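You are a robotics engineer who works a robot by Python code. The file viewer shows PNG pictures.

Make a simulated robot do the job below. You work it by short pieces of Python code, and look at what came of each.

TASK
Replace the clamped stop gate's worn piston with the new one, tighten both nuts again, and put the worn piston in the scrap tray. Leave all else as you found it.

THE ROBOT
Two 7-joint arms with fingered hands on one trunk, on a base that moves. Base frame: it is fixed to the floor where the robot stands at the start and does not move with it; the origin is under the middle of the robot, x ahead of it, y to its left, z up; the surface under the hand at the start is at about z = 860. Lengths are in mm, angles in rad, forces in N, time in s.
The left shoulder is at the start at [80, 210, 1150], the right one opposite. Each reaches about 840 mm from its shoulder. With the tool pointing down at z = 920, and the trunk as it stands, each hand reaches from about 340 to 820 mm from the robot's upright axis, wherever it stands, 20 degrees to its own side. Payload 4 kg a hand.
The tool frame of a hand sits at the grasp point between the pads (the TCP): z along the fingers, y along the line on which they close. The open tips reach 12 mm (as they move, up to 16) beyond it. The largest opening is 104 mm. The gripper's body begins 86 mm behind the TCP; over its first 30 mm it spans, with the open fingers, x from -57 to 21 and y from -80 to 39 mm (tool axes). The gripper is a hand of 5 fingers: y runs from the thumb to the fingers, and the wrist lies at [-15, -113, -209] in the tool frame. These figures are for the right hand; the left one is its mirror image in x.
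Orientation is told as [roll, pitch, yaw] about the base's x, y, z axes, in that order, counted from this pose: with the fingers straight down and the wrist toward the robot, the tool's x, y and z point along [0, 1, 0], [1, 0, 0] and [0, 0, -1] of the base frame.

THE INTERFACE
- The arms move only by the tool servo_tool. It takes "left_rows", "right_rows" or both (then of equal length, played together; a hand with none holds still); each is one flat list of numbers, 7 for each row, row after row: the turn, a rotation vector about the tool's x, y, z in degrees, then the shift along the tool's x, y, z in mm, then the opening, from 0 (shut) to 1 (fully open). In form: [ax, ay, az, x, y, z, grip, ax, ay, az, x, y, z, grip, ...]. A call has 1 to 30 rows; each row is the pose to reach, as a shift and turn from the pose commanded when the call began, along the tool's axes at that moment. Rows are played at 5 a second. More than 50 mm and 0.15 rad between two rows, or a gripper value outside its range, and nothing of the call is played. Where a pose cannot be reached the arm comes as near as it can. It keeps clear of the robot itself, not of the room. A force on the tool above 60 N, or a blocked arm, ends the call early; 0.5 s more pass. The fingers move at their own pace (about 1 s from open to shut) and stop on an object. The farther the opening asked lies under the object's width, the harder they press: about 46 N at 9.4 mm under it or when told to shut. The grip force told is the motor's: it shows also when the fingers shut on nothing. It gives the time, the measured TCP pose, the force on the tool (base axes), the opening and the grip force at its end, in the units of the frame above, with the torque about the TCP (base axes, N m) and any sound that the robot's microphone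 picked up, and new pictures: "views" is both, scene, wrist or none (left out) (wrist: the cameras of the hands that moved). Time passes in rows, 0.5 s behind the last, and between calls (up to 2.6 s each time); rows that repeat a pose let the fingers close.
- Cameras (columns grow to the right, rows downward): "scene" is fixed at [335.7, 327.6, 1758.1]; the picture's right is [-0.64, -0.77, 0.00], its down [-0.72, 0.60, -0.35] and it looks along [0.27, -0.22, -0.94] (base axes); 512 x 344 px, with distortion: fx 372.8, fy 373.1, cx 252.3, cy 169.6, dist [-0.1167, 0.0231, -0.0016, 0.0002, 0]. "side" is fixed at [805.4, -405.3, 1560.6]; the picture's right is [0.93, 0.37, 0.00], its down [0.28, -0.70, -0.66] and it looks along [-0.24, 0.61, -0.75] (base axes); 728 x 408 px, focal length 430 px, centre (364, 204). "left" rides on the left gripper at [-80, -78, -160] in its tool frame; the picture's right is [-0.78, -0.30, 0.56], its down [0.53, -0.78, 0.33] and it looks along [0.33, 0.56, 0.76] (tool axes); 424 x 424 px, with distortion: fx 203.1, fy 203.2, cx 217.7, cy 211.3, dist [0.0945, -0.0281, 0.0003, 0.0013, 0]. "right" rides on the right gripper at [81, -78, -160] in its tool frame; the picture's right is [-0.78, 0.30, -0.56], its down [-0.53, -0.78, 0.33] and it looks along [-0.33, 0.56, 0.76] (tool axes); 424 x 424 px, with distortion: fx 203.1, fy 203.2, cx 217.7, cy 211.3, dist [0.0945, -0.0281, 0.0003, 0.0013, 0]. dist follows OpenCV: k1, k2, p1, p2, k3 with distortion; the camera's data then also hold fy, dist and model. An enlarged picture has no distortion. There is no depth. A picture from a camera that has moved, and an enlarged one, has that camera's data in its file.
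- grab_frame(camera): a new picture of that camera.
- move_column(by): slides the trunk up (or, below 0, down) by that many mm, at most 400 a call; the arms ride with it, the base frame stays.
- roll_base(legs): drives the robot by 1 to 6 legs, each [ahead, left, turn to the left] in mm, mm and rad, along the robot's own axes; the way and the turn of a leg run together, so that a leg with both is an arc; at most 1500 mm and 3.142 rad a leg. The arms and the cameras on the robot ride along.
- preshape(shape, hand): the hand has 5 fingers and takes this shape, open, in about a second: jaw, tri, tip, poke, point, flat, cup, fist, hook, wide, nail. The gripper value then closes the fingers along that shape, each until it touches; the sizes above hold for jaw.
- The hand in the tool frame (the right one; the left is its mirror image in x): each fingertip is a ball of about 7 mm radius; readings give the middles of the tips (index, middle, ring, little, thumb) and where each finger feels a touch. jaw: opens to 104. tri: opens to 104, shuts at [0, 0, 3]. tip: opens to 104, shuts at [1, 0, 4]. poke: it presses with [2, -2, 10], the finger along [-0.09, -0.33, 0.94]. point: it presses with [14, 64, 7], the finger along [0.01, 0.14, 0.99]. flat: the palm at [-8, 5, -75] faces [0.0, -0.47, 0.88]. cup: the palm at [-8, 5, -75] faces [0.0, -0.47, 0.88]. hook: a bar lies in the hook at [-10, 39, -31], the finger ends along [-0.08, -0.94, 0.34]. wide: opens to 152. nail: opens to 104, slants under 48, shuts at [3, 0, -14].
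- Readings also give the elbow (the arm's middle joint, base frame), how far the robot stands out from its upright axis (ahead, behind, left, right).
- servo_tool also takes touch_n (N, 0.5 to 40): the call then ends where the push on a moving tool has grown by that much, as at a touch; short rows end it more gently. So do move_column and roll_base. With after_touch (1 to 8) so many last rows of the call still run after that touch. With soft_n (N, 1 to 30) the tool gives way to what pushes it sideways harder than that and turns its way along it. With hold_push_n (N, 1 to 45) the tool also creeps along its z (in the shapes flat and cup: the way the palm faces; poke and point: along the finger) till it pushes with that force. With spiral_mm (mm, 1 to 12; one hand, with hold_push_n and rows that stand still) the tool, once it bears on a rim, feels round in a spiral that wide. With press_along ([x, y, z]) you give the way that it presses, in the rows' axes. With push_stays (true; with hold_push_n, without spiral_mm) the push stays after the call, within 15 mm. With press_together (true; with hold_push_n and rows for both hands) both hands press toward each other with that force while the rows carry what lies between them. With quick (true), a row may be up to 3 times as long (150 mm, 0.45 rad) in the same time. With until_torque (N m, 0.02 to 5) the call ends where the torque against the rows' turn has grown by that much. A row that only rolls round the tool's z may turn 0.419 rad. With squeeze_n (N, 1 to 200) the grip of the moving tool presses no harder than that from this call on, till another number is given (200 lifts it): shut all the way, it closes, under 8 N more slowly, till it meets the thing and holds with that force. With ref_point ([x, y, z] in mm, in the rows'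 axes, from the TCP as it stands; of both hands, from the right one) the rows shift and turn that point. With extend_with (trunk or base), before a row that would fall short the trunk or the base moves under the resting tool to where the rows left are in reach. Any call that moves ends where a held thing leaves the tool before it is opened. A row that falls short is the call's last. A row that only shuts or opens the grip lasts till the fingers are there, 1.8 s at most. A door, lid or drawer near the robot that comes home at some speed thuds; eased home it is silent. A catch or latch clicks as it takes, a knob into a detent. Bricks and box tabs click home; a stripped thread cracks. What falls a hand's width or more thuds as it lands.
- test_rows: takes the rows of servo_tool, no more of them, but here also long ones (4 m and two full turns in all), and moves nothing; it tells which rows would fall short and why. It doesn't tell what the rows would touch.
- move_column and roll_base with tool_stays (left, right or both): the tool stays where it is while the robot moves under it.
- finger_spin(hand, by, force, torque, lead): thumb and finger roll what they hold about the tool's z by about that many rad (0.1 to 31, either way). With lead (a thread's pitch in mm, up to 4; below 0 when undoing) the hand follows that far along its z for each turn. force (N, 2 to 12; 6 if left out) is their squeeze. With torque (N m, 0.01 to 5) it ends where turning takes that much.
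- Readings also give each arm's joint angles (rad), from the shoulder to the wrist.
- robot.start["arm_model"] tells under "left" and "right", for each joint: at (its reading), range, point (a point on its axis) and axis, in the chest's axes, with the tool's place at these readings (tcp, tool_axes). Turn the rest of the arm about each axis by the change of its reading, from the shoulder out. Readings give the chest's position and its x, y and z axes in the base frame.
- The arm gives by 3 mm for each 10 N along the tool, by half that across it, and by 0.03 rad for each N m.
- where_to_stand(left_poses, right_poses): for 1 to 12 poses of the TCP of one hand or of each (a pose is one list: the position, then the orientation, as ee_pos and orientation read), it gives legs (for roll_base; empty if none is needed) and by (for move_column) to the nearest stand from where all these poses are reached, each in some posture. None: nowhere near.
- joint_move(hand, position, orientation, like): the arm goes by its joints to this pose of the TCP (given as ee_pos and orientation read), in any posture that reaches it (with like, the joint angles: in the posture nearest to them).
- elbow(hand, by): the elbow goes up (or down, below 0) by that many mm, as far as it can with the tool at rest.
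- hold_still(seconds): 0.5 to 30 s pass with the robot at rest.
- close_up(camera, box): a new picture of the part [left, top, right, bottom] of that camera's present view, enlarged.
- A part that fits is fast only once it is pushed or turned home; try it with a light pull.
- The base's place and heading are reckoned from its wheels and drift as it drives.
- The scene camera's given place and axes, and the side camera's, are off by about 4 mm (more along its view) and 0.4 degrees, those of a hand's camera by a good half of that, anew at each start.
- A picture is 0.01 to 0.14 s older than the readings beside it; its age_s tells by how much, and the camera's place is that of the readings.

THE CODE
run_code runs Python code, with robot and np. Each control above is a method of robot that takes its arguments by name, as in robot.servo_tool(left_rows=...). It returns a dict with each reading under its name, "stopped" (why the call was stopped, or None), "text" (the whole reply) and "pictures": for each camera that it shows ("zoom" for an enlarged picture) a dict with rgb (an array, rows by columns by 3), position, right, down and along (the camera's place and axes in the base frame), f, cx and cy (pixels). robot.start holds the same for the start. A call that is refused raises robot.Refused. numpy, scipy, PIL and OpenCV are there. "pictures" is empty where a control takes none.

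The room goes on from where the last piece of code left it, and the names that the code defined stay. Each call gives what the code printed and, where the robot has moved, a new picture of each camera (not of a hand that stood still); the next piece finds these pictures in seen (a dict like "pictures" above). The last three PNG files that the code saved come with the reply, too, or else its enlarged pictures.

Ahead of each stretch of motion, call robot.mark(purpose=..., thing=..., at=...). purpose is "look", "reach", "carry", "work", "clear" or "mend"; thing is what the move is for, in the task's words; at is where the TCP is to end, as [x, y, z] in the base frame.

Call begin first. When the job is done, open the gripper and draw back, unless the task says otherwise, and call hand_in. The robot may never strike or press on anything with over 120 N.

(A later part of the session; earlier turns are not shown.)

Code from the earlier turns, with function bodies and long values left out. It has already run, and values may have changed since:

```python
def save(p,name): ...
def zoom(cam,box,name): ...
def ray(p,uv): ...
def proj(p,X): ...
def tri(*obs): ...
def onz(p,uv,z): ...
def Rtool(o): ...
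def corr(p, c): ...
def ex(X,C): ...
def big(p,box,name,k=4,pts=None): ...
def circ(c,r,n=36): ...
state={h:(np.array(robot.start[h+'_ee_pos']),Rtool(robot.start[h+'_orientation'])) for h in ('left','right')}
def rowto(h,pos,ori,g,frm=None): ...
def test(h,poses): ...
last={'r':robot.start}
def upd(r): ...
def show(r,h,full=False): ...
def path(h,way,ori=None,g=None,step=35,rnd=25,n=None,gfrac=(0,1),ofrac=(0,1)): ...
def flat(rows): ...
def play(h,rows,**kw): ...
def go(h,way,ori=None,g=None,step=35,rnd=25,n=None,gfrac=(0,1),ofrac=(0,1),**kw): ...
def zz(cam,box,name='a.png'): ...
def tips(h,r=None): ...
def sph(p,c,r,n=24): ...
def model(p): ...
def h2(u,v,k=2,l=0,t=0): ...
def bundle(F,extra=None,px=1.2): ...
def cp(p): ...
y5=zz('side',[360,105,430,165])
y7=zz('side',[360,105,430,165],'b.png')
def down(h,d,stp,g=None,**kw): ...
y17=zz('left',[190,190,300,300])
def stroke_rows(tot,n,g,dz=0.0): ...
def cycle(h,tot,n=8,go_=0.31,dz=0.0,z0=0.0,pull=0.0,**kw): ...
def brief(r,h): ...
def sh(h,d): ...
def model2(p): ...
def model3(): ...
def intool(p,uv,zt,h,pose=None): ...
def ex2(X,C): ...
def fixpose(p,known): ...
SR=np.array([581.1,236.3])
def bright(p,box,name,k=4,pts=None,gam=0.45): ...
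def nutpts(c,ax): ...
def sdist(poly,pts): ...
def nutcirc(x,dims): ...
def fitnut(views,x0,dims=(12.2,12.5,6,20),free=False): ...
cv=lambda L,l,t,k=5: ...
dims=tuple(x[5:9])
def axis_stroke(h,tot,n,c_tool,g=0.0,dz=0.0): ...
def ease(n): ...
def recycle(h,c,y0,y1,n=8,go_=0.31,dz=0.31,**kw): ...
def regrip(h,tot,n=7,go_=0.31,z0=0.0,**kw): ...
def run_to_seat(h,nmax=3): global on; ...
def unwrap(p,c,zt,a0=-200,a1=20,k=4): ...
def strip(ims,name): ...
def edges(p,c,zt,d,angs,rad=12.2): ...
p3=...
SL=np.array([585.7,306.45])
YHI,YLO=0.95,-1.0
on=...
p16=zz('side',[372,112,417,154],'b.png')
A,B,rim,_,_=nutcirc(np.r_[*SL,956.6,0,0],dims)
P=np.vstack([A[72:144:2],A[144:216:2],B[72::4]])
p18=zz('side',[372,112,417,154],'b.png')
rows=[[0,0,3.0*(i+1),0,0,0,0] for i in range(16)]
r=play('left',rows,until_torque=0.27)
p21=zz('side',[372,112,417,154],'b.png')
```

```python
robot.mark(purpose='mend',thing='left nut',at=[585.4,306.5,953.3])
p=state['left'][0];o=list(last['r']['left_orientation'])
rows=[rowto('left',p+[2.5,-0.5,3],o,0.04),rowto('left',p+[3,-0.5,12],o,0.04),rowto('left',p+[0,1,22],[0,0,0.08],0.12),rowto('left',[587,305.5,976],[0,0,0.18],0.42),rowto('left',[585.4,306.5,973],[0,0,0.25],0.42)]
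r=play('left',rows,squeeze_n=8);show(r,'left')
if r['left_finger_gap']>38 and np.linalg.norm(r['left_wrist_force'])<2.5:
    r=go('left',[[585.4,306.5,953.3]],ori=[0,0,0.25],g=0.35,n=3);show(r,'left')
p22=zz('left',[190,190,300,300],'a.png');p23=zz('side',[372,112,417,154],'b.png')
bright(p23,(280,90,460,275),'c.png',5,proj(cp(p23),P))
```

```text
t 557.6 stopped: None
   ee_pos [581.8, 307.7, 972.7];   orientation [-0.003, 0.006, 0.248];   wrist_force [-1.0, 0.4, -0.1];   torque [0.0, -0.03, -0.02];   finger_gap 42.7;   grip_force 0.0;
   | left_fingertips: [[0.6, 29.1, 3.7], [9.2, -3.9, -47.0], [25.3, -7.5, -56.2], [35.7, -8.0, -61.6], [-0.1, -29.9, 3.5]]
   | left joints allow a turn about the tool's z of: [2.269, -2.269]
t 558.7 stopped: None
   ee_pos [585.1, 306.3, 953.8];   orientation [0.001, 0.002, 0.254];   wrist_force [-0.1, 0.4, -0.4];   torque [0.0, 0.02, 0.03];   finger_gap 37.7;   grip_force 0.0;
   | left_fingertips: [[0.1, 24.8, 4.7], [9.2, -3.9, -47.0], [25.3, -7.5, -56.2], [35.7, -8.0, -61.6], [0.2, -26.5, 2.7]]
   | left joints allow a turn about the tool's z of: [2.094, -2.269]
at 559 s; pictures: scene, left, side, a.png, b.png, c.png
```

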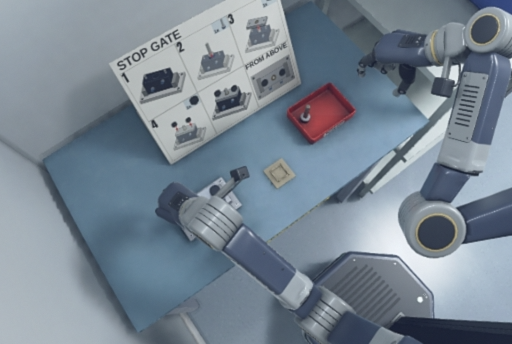

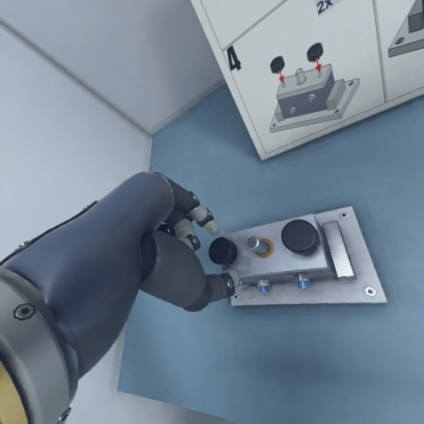

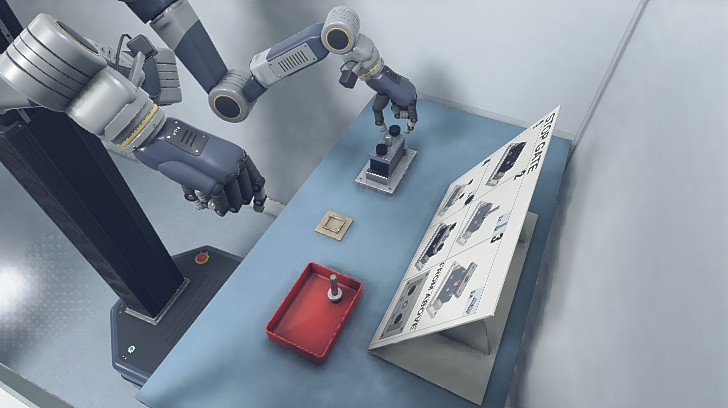

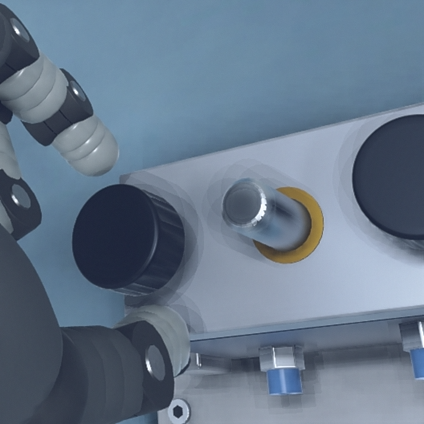

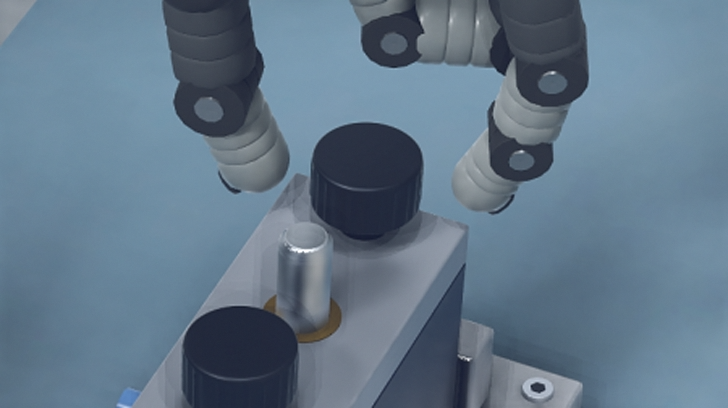

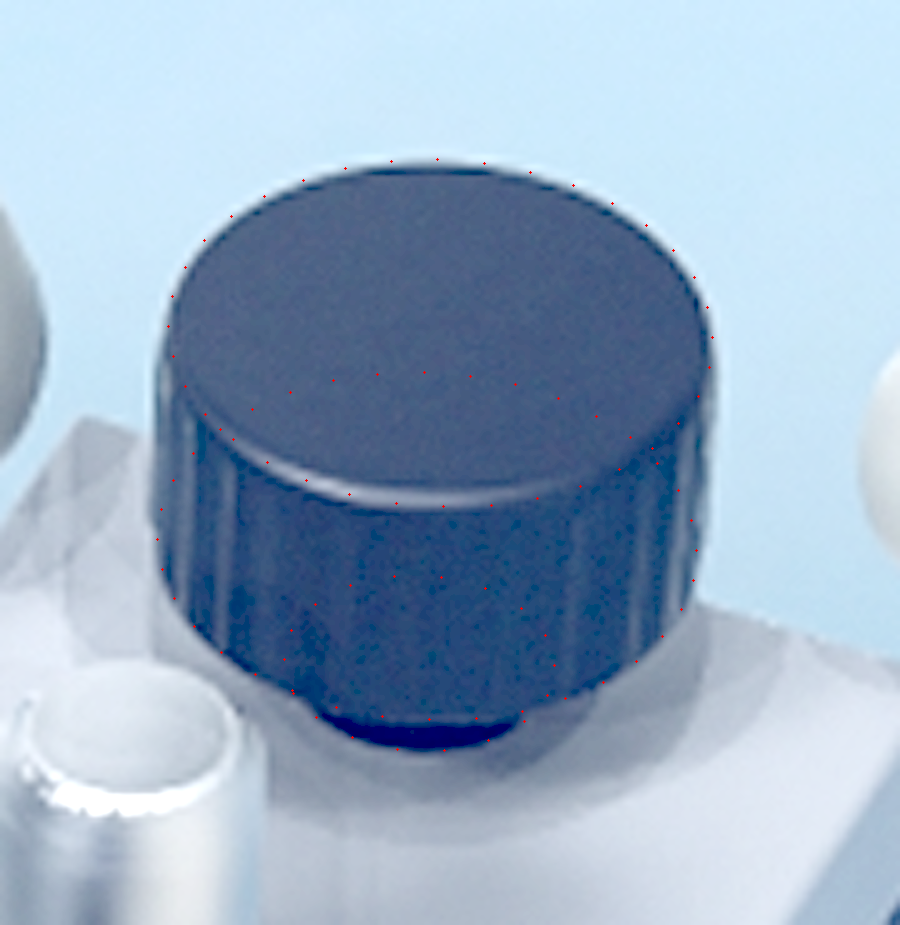

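```python
robot.mark(purpose='work',thing='left nut',at=[585.2,306.3,953])
r=play('left',[[0,0,0,0,0,0.6,0.0]],squeeze_n=10);brief(r,'left')
t=r.get('left_touch')
if t and t[0] and t[4] and abs(t[0][0]+t[4][0])/2<1.5 and np.linalg.norm(r['left_wrist_force'])<3:
    r=play('left',[[0,0,0,0,0,0,0.0]],squeeze_n=28);brief(r,'left')
p24=zz('left',[190,190,300,300],'a.png');p25=zz('side',[372,112,417,154],'b.png')
```

```text
560.0 None [586.5, 306.4, 953.2] [0.001, 0.002, 0.254] F [-0.8, -1.5, 0.1] T [0.0, 0.0, 0.02] 22.7 10.2 [[-0.7, 11.1, 4.2], None, None, None, [-0.4, -14.3, 3.2]] [226.7, 233.2, 994.7]  
560.7 None [586.8, 304.1, 954.1] [0.001, 0.002, 0.252] F [-0.2, -3.1, 0.5] T [0.0, 0.01, 0.02] 19.8 25.8 [[0.2, 11.3, 2.3], None, None, None, [1.1, -13.1, 1.6]] [226.7, 233.2, 994.7]
at 561 s; pictures: scene, left, side, a.png, b.png
```

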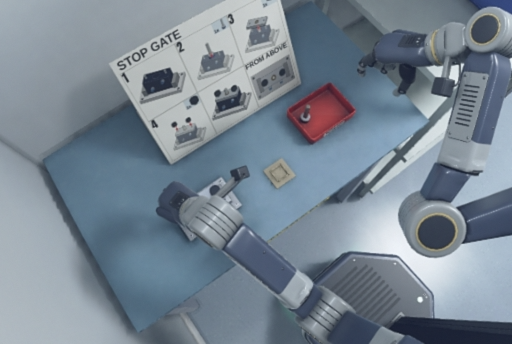

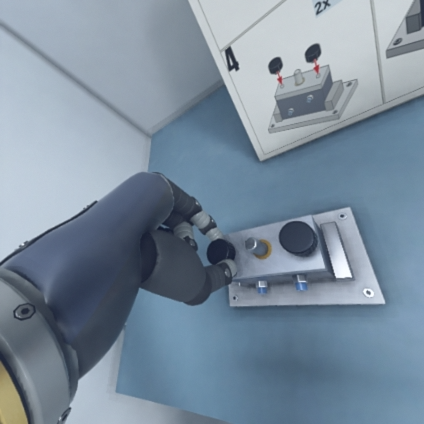

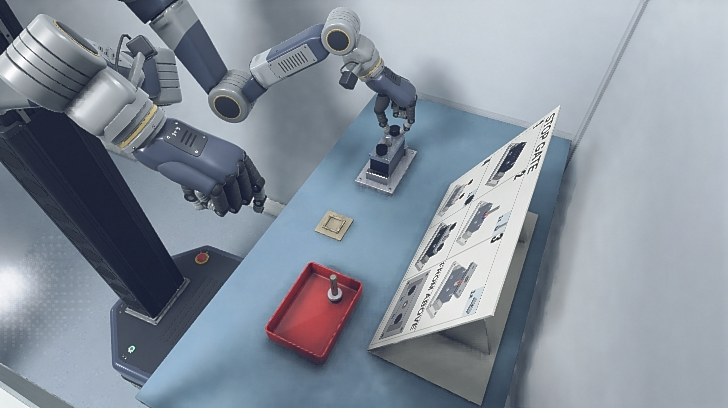

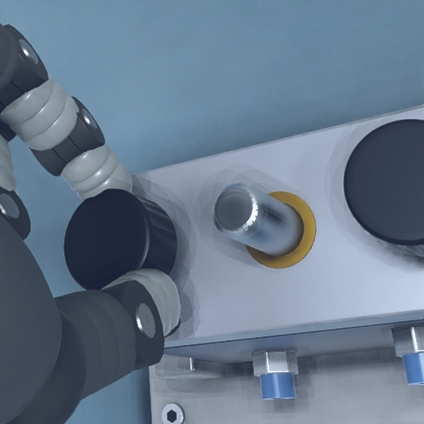

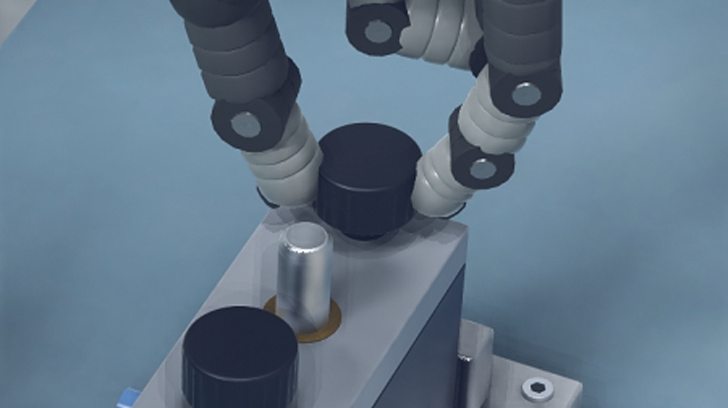

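```python
rows=[]
for i in range(15):
    th=3.0*i+1.5;dl=min(1.8,0.9*(i+1))
    rows.append([0,0,th,dl*np.cos(np.radians(th)),dl*np.sin(np.radians(th)),0.3,0])
r=play('left',rows,squeeze_n=26,until_torque=0.26);show(r,'left')
p26=zz('left',[190,190,300,300],'a.png');p27=zz('side',[372,112,417,154],'b.png')
strip([unwrap(p23,SL,956.6,-170,30),unwrap(p25,SL,956.6,-170,30),unwrap(p27,SL,956.6,-170,30)],'c.png')
```

```text
t 564.8 stopped: None
   ee_pos [583.7, 303.5, 952.8];   orientation [-0.003, 0.003, -0.503];   wrist_force [-5.0, -8.6, -0.5];   torque [-0.01, 0.0, 0.19];   finger_gap 17.9;   grip_force 26.0;
   | left_fingertips: [[-1.1, 13.6, 2.5], [8.9, -3.2, -57.6], [24.9, -4.5, -66.1], [37.5, -6.1, -70.3], [-2.5, -16.8, 1.6]]
   | left_touch: [[-0.1, 11.1, 2.9], -, -, -, [0.0, -13.4, 1.9]]
   | left joints allow a turn about the tool's z of: [1.396, -2.967]
at 565 s; pictures: scene, left, side, a.png, b.png, c.png
```

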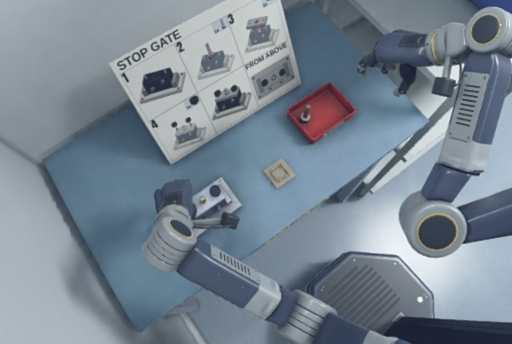

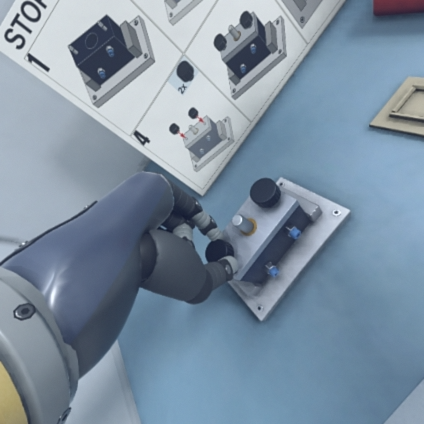

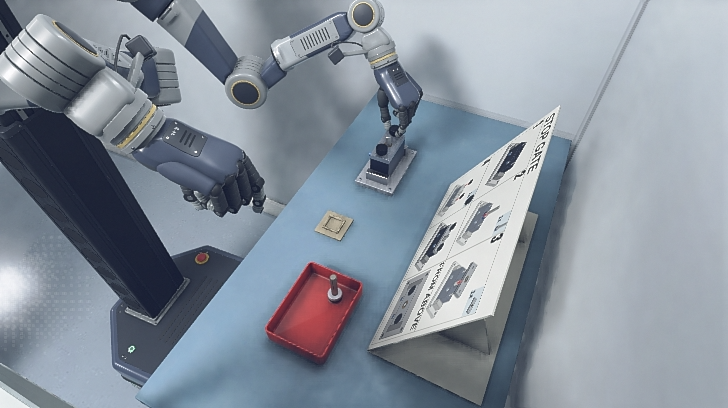

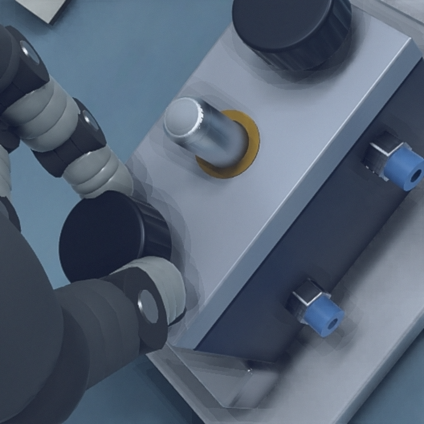

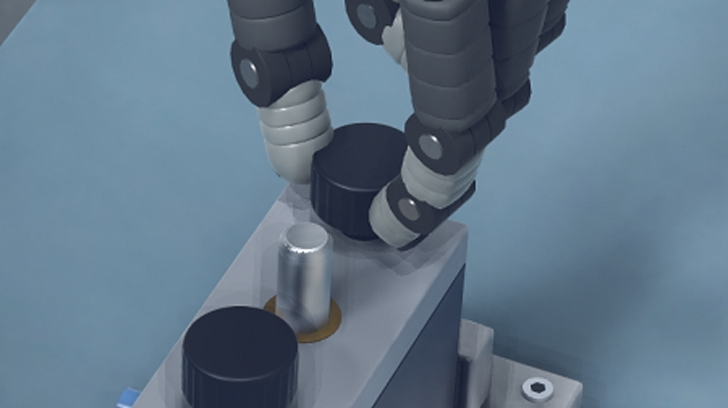

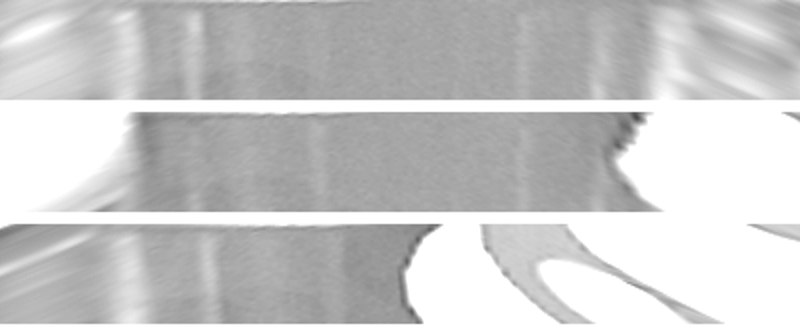

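```python
rows=[[0,0,3.0*(i+1),0,0,0,0] for i in range(7)]
r=play('left',rows,squeeze_n=17,until_torque=0.1);show(r,'left')
p28=zz('left',[190,190,300,300],'a.png');p29=zz('side',[372,112,417,154],'b.png')
strip([unwrap(p23,SL,956.6,-170,30),unwrap(p27,SL,956.6,-170,30),unwrap(p29,SL,956.6,-170,30)],'c.png')
```

```text
t 566.7 stopped: None
   ee_pos [591.1, 309.9, 953.9];   orientation [0.008, -0.002, -0.868];   wrist_force [13.4, 1.1, -0.2];   torque [-0.04, -0.02, 0.08];   finger_gap 14.9;   grip_force 17.3;
   | left_fingertips: [[-6.2, 13.2, 3.7], [8.9, -3.2, -57.6], [24.9, -4.5, -66.1], [37.5, -6.1, -70.3], [9.8, -5.8, -1.2]]
   | left_touch: [[-5.9, 9.3, 3.5], -, -, -, [5.0, -5.1, -2.0]]
   | left joints allow a turn about the tool's z of: [1.047, -3.316]
at 567 s; pictures: scene, left, side, a.png, b.png, c.png
```

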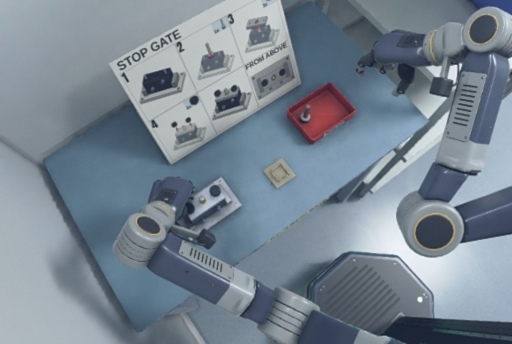

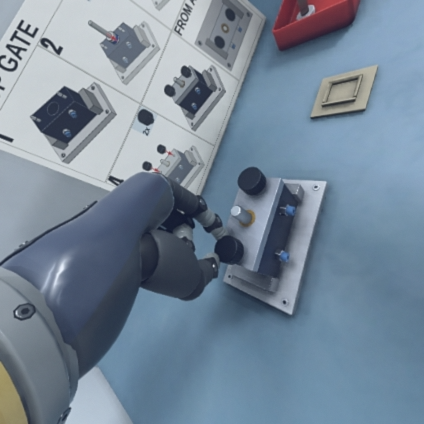

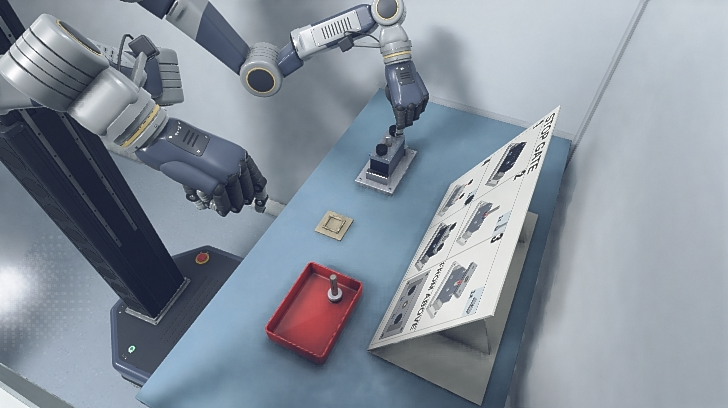

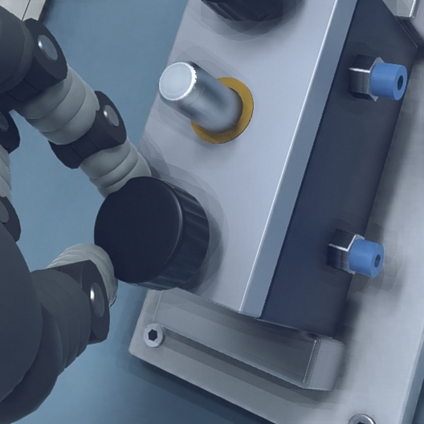

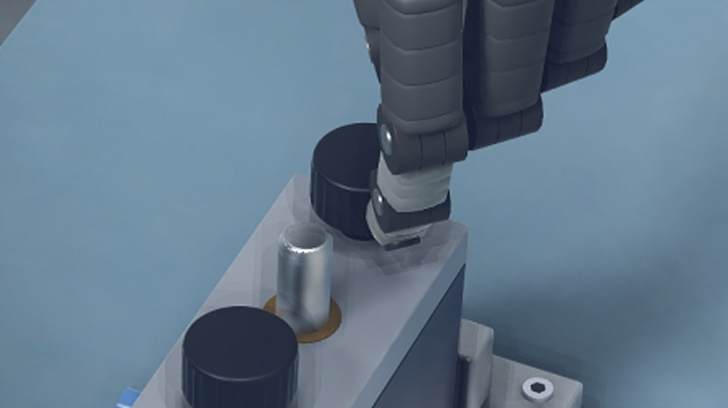

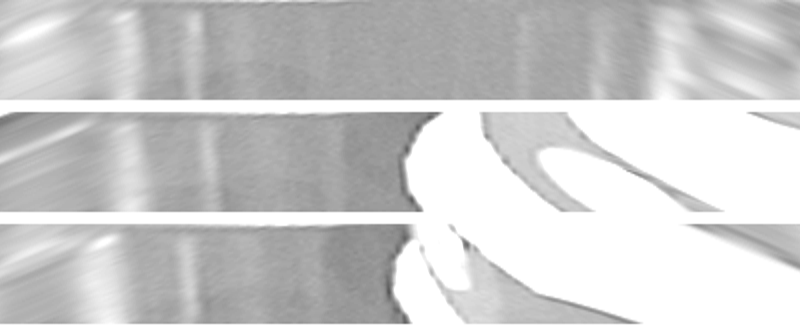

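```python
robot.mark(purpose='clear',thing='left nut',at=[585.5,306.5,954])
r=play('left',[[0,0,0,0,0,0,0.42]]);show(r,'left')
s1=zz('side',[360,105,430,165],'a.png')
for lab,p in (('y5',y5),('now',s1)):
    print('left ',lab,edges(p,SL,956.6,0.3,np.arange(70,165,6)))
for lab,p in (('y5',y5),('y7',y7),('p3',p3),('now',s1)):
    print('right',lab,edges(p,SR,956.6,0.3,np.arange(94,150,6)))
big(y5,(300,110,430,230),'b.png',6);big(s1,(300,110,430,230),'c.png',6)
```

```text
t 568.9 stopped: None
   ee_pos [592.6, 308.2, 953.6];   orientation [0.009, -0.004, -0.866];   wrist_force [0.0, -0.2, 0.1];   torque [0.01, -0.01, 0.02];   finger_gap 46.8;   grip_force 0.0;
   | left_mean force: [4.9, -1.81, 0.41]
   | left_fingertips: [[0.3, 27.3, 4.7], [8.9, -4.3, -46.5], [24.9, -7.2, -54.3], [37.3, -7.7, -62.2], [0.6, -31.8, 2.3]]
   | right_mean force: [-0.04, 0.23, 0.07]
   | left joints allow a turn about the tool's z of: [0.873, -3.316]
left  y5 [0.63 0.65 0.61 0.52 0.55 0.55 0.59 0.5  0.55 0.63 0.71 0.7  0.74 0.85 0.93 0.79]
left  now [0.85 0.83 0.89 0.84 0.71 0.89 0.53 2.32  nan  nan 1.79 2.46 1.32 0.84 1.05 0.87]
right y5 [-0.1  -0.16 -0.01 -0.07 -0.06 -0.06  0.04 -0.07  0.05  0.36]
right y7 [-0.15 -0.17  0.02 -0.05  0.06 -0.04  0.15  0.    0.02  0.35]
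right p3 [0.12 0.1  0.25 0.29 0.23 0.36 0.32 0.43 0.25 0.47]
right now [0.28 0.19 0.26 0.35 0.35 0.35 0.45 0.39 0.34 0.69]
at 569 s; pictures: scene, left, side, a.png, b.png, c.png
```

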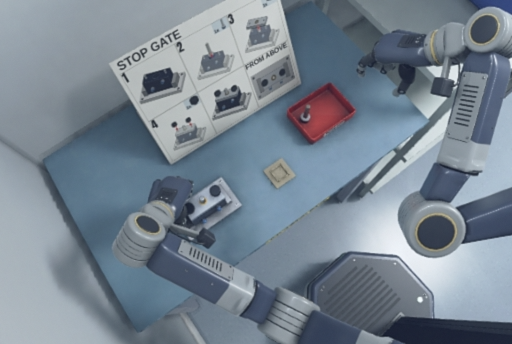

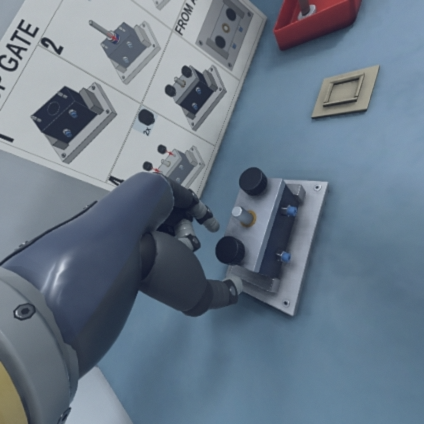

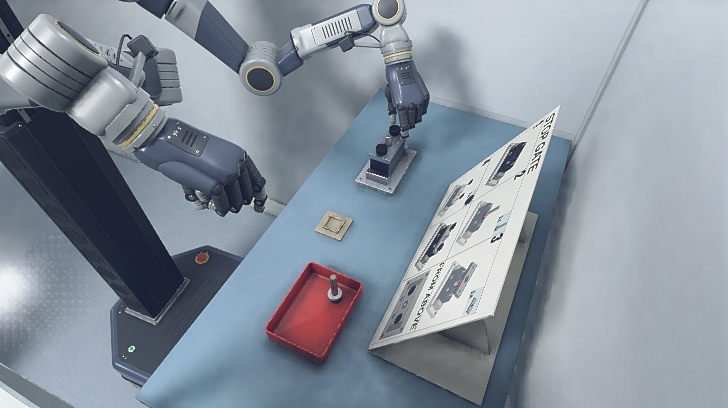

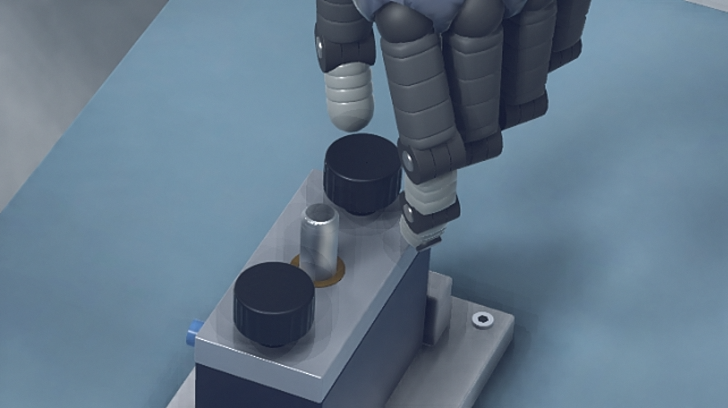

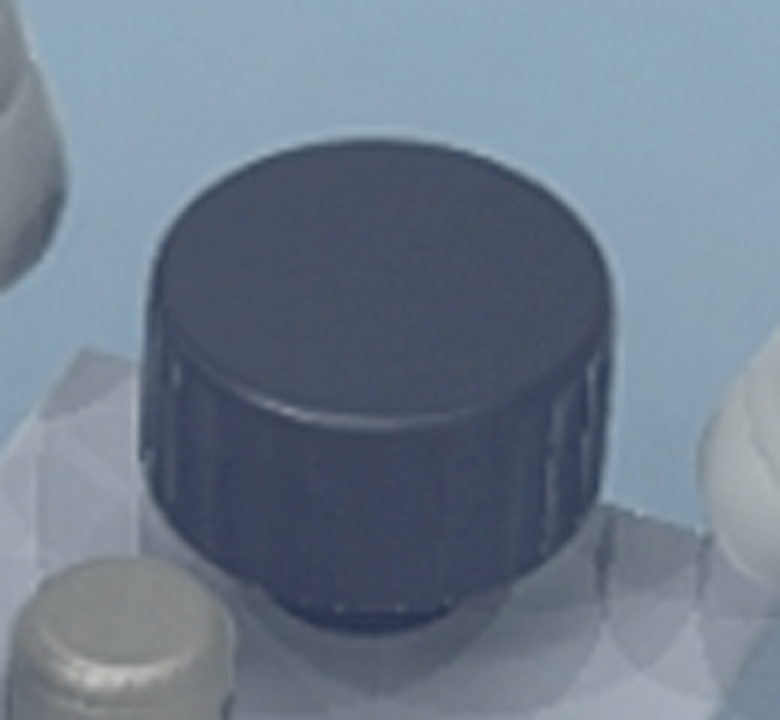

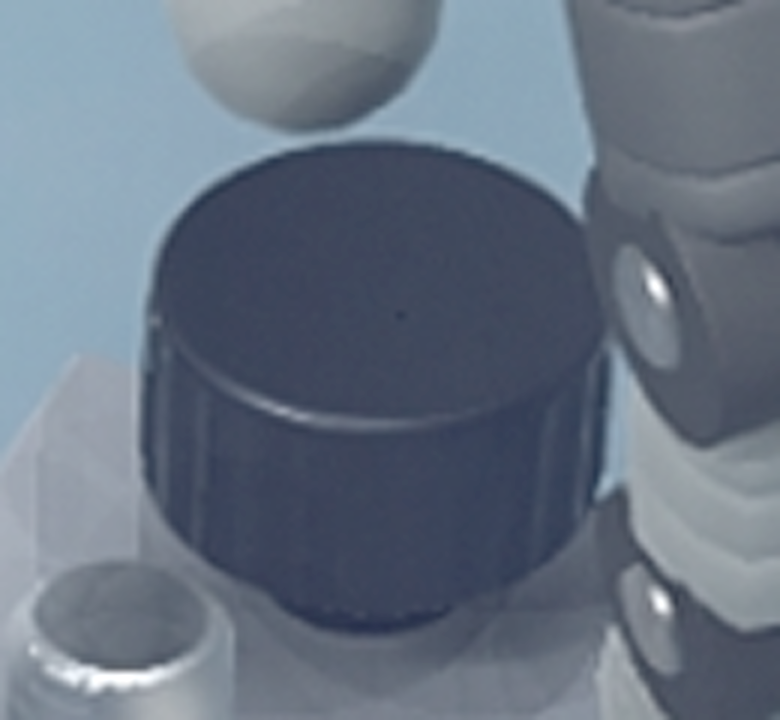

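```python
robot.mark(purpose='mend',thing='left nut',at=[585.2,306.8,953])
c=np.array([585.0,306.9,953.0])
rows=path('left',[c],ori=[0,0,0.35],g=0.34,n=11,gfrac=(0.6,1))
p0,Ra=state['left']
for i,q in enumerate(rows): q[3:6]=list(Ra.T@(c-p0)*min(1,(i+1)/3))
r=play('left',rows);show(r,'left')
s2=zz('left',[190,190,300,300],'a.png');s3=zz('side',[372,112,417,154],'b.png')
big(s2,(40,120,230,400),'a.png',3);big(y17,(40,120,230,400),'c.png',3)
```

```text
t 571.6 stopped: None
   ee_pos [579.4, 307.1, 954.2];   orientation [0.002, 0.007, 0.342];   wrist_force [0.4, 0.0, 0.2];   torque [-0.01, 0.01, 0.01];   finger_gap 35.4;   grip_force 0.1;
   | left_fingertips: [[-0.3, 25.1, 3.9], [8.9, -4.3, -46.5], [24.9, -7.2, -54.3], [37.3, -7.7, -62.2], [0.2, -25.5, 3.2]]
   | left joints allow a turn about the tool's z of: [2.269, -2.269]
at 572 s; pictures: scene, left, side, b.png, a.png, c.png
```

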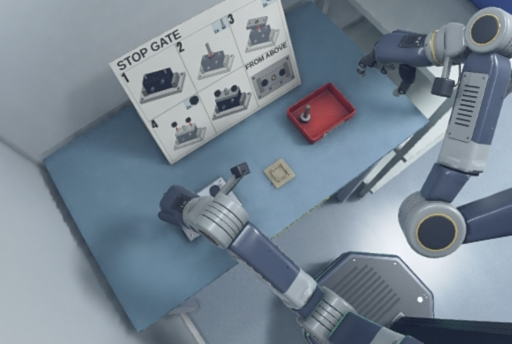

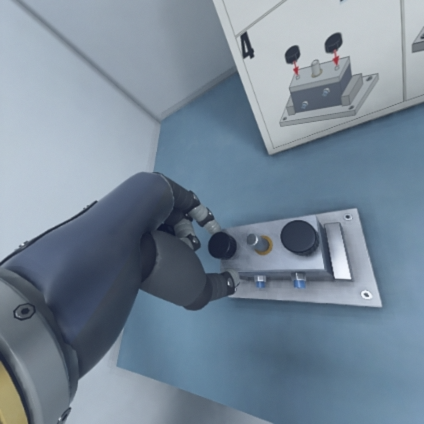

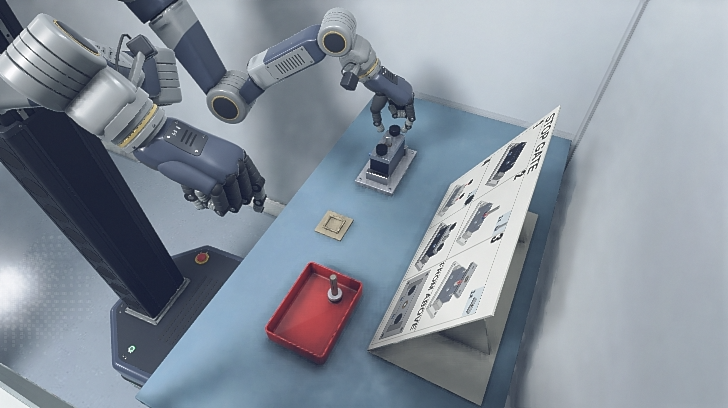

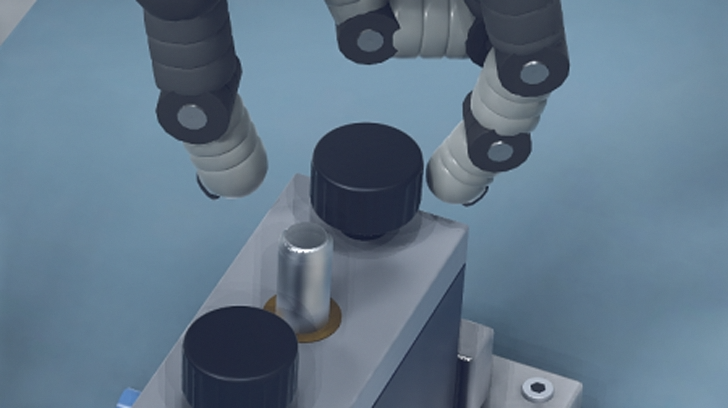

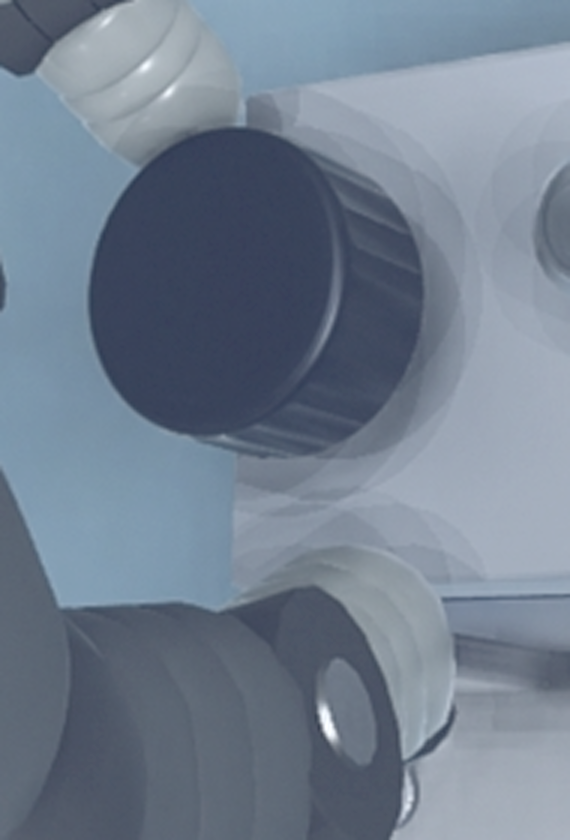

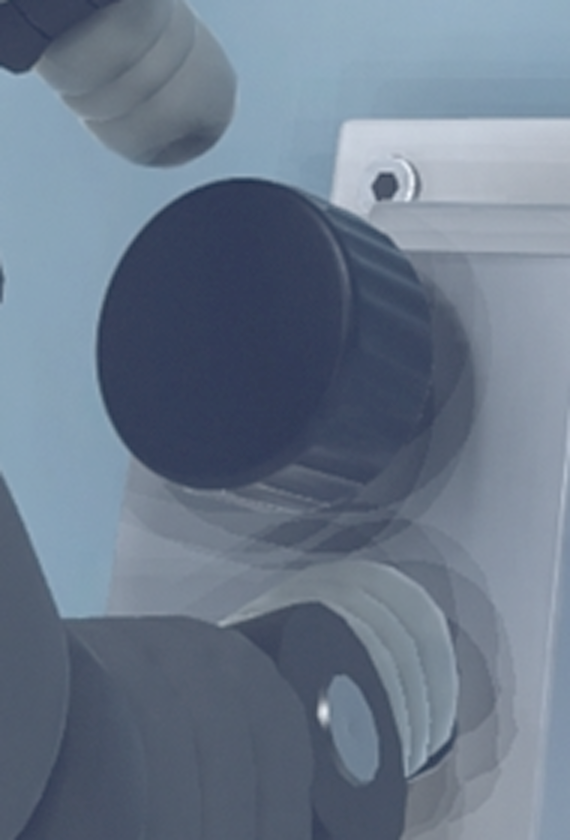

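```python
def nut_in_tool(p,uv):
    return intool(p,uv,state['left'][0][2]-956.5,'left')
ref=intool(y17,(115,231),952.4-956.5,'left',(np.array([580.1,236.9,952.4]),Rtool([-0.003,-0.003,-1.099])))
a=nut_in_tool(s2,h2(216,282,3,40,120));print(a,ref,state['left'][1].T@(np.r_[SL,956.5]-state['left'][0]))
d=np.array([a[0]-ref[0],a[1]-ref[1],a[2]+3.7]);print(d)
assert np.linalg.norm(d)<7.5
r=play('left',[[0,0,0]+list(d*u)+[0.34] for u in (0.5,1.0)]);show(r,'left')
s4=zz('left',[190,190,300,300],'a.png');s5=zz('side',[372,112,417,154],'b.png')
big(s4,(40,120,230,400),'a.png',3)
```

```text
[-3.25  5.81 -2.3 ] [-0.11  0.14 -4.1 ] [-2.72  5.7  -2.35]
[-3.14  5.66  1.4 ]
t 572.3 stopped: None
   ee_pos [586.2, 304.4, 952.2];   orientation [0.005, 0.009, 0.34];   wrist_force [-0.1, -0.1, -0.3];   torque [0.02, 0.0, 0.0];   finger_gap 35.2;   grip_force 0.0;
   | left_fingertips: [[-0.3, 25.1, 3.9], [8.9, -4.3, -46.5], [24.9, -7.2, -54.3], [37.3, -7.7, -62.2], [-0.3, -25.3, 2.8]]
   | left joints allow a turn about the tool's z of: [2.269, -2.094]
at 572 s; pictures: scene, left, side, b.png, a.png
```

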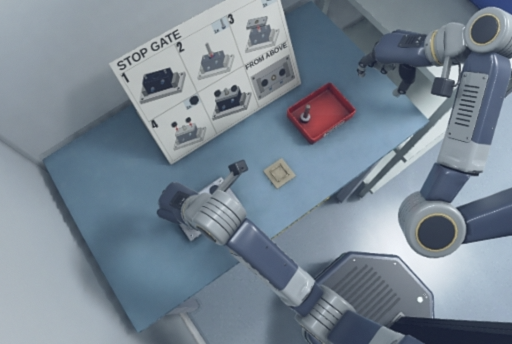

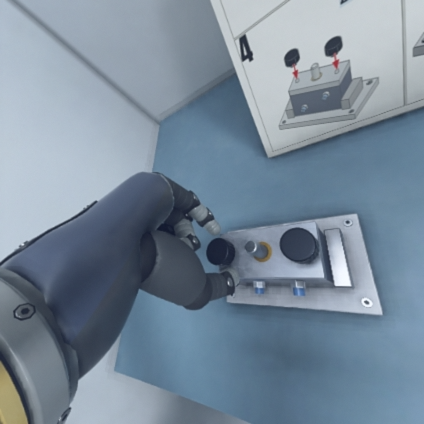

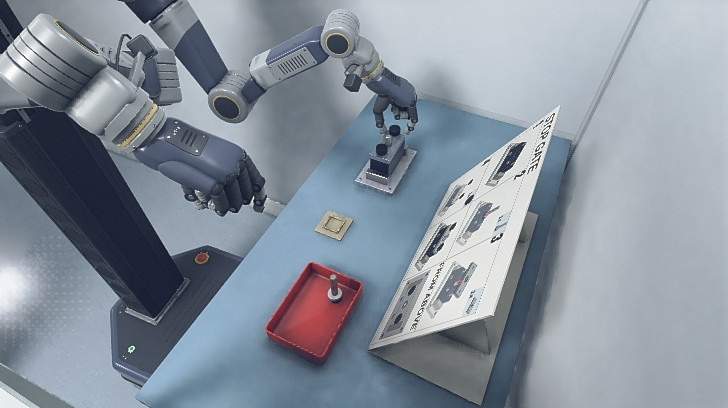

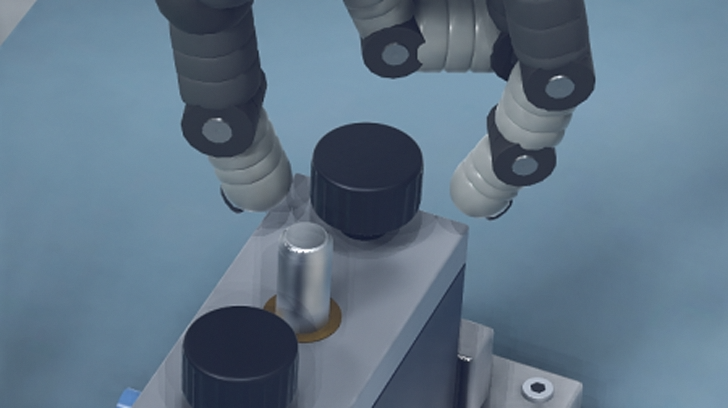

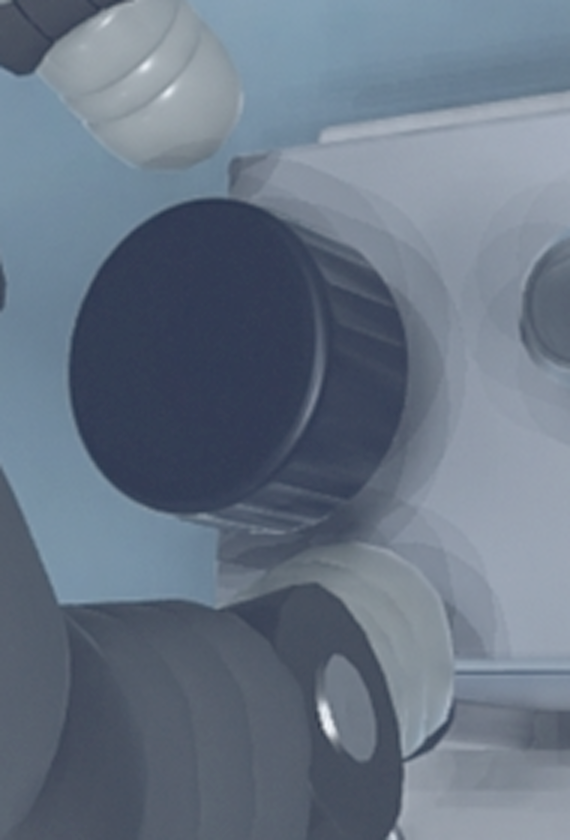

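```python
a=nut_in_tool(s4,h2(196,356,3,40,120));print(a)
d=np.clip([a[0]-ref[0]+0.2,(a[1]-ref[1])*0.6,-0.5],-2.5,2.5);print(d)
r=play('left',[[0,0,0]+list(d)+[0.34],[0,0,0]+list(d)+[0.30],[0,0,0]+list(d)+[0.0]],squeeze_n=10);show(r,'left')
s6=zz('left',[190,190,300,300],'a.png');s7=zz('side',[372,112,417,154],'b.png')
big(s6,(40,120,230,400),'a.png',3)
```

```text
[ 2.1   0.83 -4.3 ]
[ 2.41  0.41 -0.5 ]
t 574.7 stopped: None
   ee_pos [586.1, 307.5, 951.6];   orientation [0.002, 0.011, 0.339];   wrist_force [0.8, -0.2, -1.0];   torque [0.01, 0.02, 0.01];   finger_gap 20.3;   grip_force 8.7;
   | left_mean force: [0.36, 0.01, 0.05]
   | left_fingertips: [[-0.7, 15.5, 4.4], [7.8, -4.0, -52.9], [24.9, -7.4, -61.2], [36.1, -7.6, -66.8], [-0.1, -19.0, 2.6]]
   | left_touch: [[0.5, 10.8, 4.1], -, -, -, [-1.4, -14.0, 1.8]]
   | right_mean force: [0.02, -0.01, 0.06]
   | left joints allow a turn about the tool's z of: [2.269, -2.094]
at 575 s; pictures: scene, left, side, b.png, a.png
```

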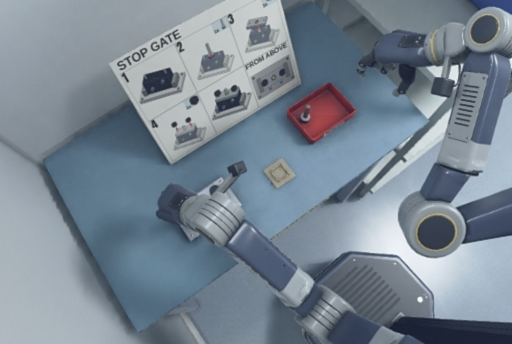

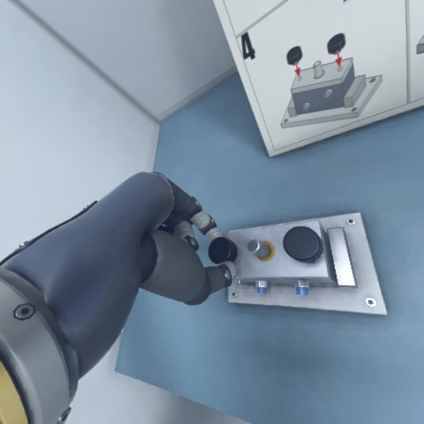

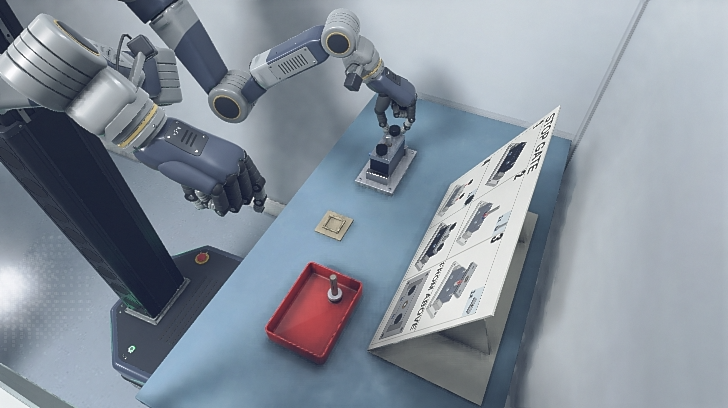

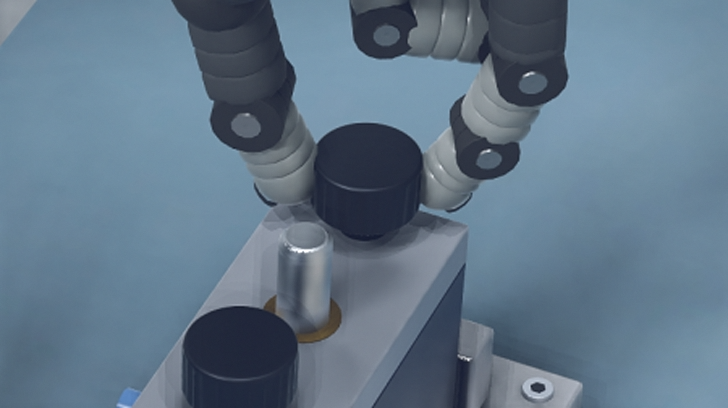

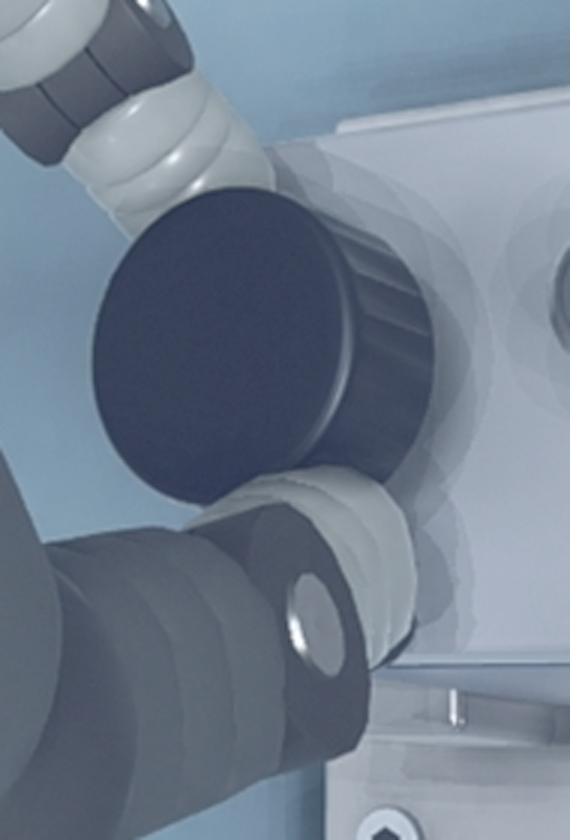

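```python
robot.mark(purpose='work',thing='left nut',at=[585.7,306.5,952])
rows=[[0,0,1.0,0,0,0,0.0]]+[[0,0,1+5.0*(i+1),0,0,0,0] for i in range(13)]
r=play('left',rows,squeeze_n=40,until_torque=0.35);show(r,'left');rT=r
r=play('left',[[0,0,0,0,0,0,0.40]]);show(r,'left')
s8=zz('left',[190,190,300,300],'a.png');s9=zz('side',[372,112,417,154],'b.png');s10=zz('side',[360,105,430,165],'b.png')
strip([unwrap(s7,SL,956.6,-170,30),unwrap(s9,SL,956.6,-170,30)],'c.png')
for lab,p in (('y5',y5),('s1',s1),('now',s10)): print('left ',lab,edges(p,SL,956.6,0.3,np.arange(70,165,6)))
```

```text
t 579.8 stopped: None
   ee_pos [583.9, 308.8, 950.7];   orientation [-0.008, 0.006, -0.796];   wrist_force [-4.4, 2.0, -0.2];   torque [0.01, -0.05, 0.3];   finger_gap 20.0;   grip_force 40.5;
   | left_fingertips: [[-0.1, 17.8, 3.4], [8.4, -3.4, -57.6], [25.4, -5.1, -66.4], [37.5, -6.4, -71.3], [-2.1, -12.8, 2.2]]
   | left_touch: [[-1.3, 14.5, 2.9], -, -, -, [-1.7, -8.5, 1.5]]
   | left joints allow a turn about the tool's z of: [1.047, -3.316]
t 582.9 stopped: None
   ee_pos [583.7, 309.9, 951.9];   orientation [-0.009, 0.013, -0.812];   wrist_force [0.4, -1.0, 0.6];   torque [0.03, 0.02, -0.03];   finger_gap 41.8;   grip_force 0.1;
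   | left_mean force: [-0.56, -0.25, -0.2]
   | left_fingertips: [[0.3, 28.6, 4.1], [8.6, -3.6, -48.6], [25.8, -6.4, -54.7], [36.3, -7.5, -61.9], [0.3, -28.1, 2.9]]
   | right_mean force: [-0.09, 0.09, -0.07]
   | left joints allow a turn about the tool's z of: [1.047, -3.316]
left  y5 [0.63 0.65 0.61 0.52 0.55 0.55 0.59 0.5  0.55 0.63 0.71 0.7  0.74 0.85 0.93 0.79]
left  s1 [0.85 0.83 0.89 0.84 0.71 0.89 0.53 2.32  nan  nan 1.79 2.46 1.32 0.84 1.05 0.87]
left  now [ nan  nan  nan  nan 0.92 0.93 0.98 0.87 0.94 0.98 0.98 0.99 2.18  nan  nan  nan]
at 583 s; pictures: scene, left, side, a.png, b.png, c.png
```

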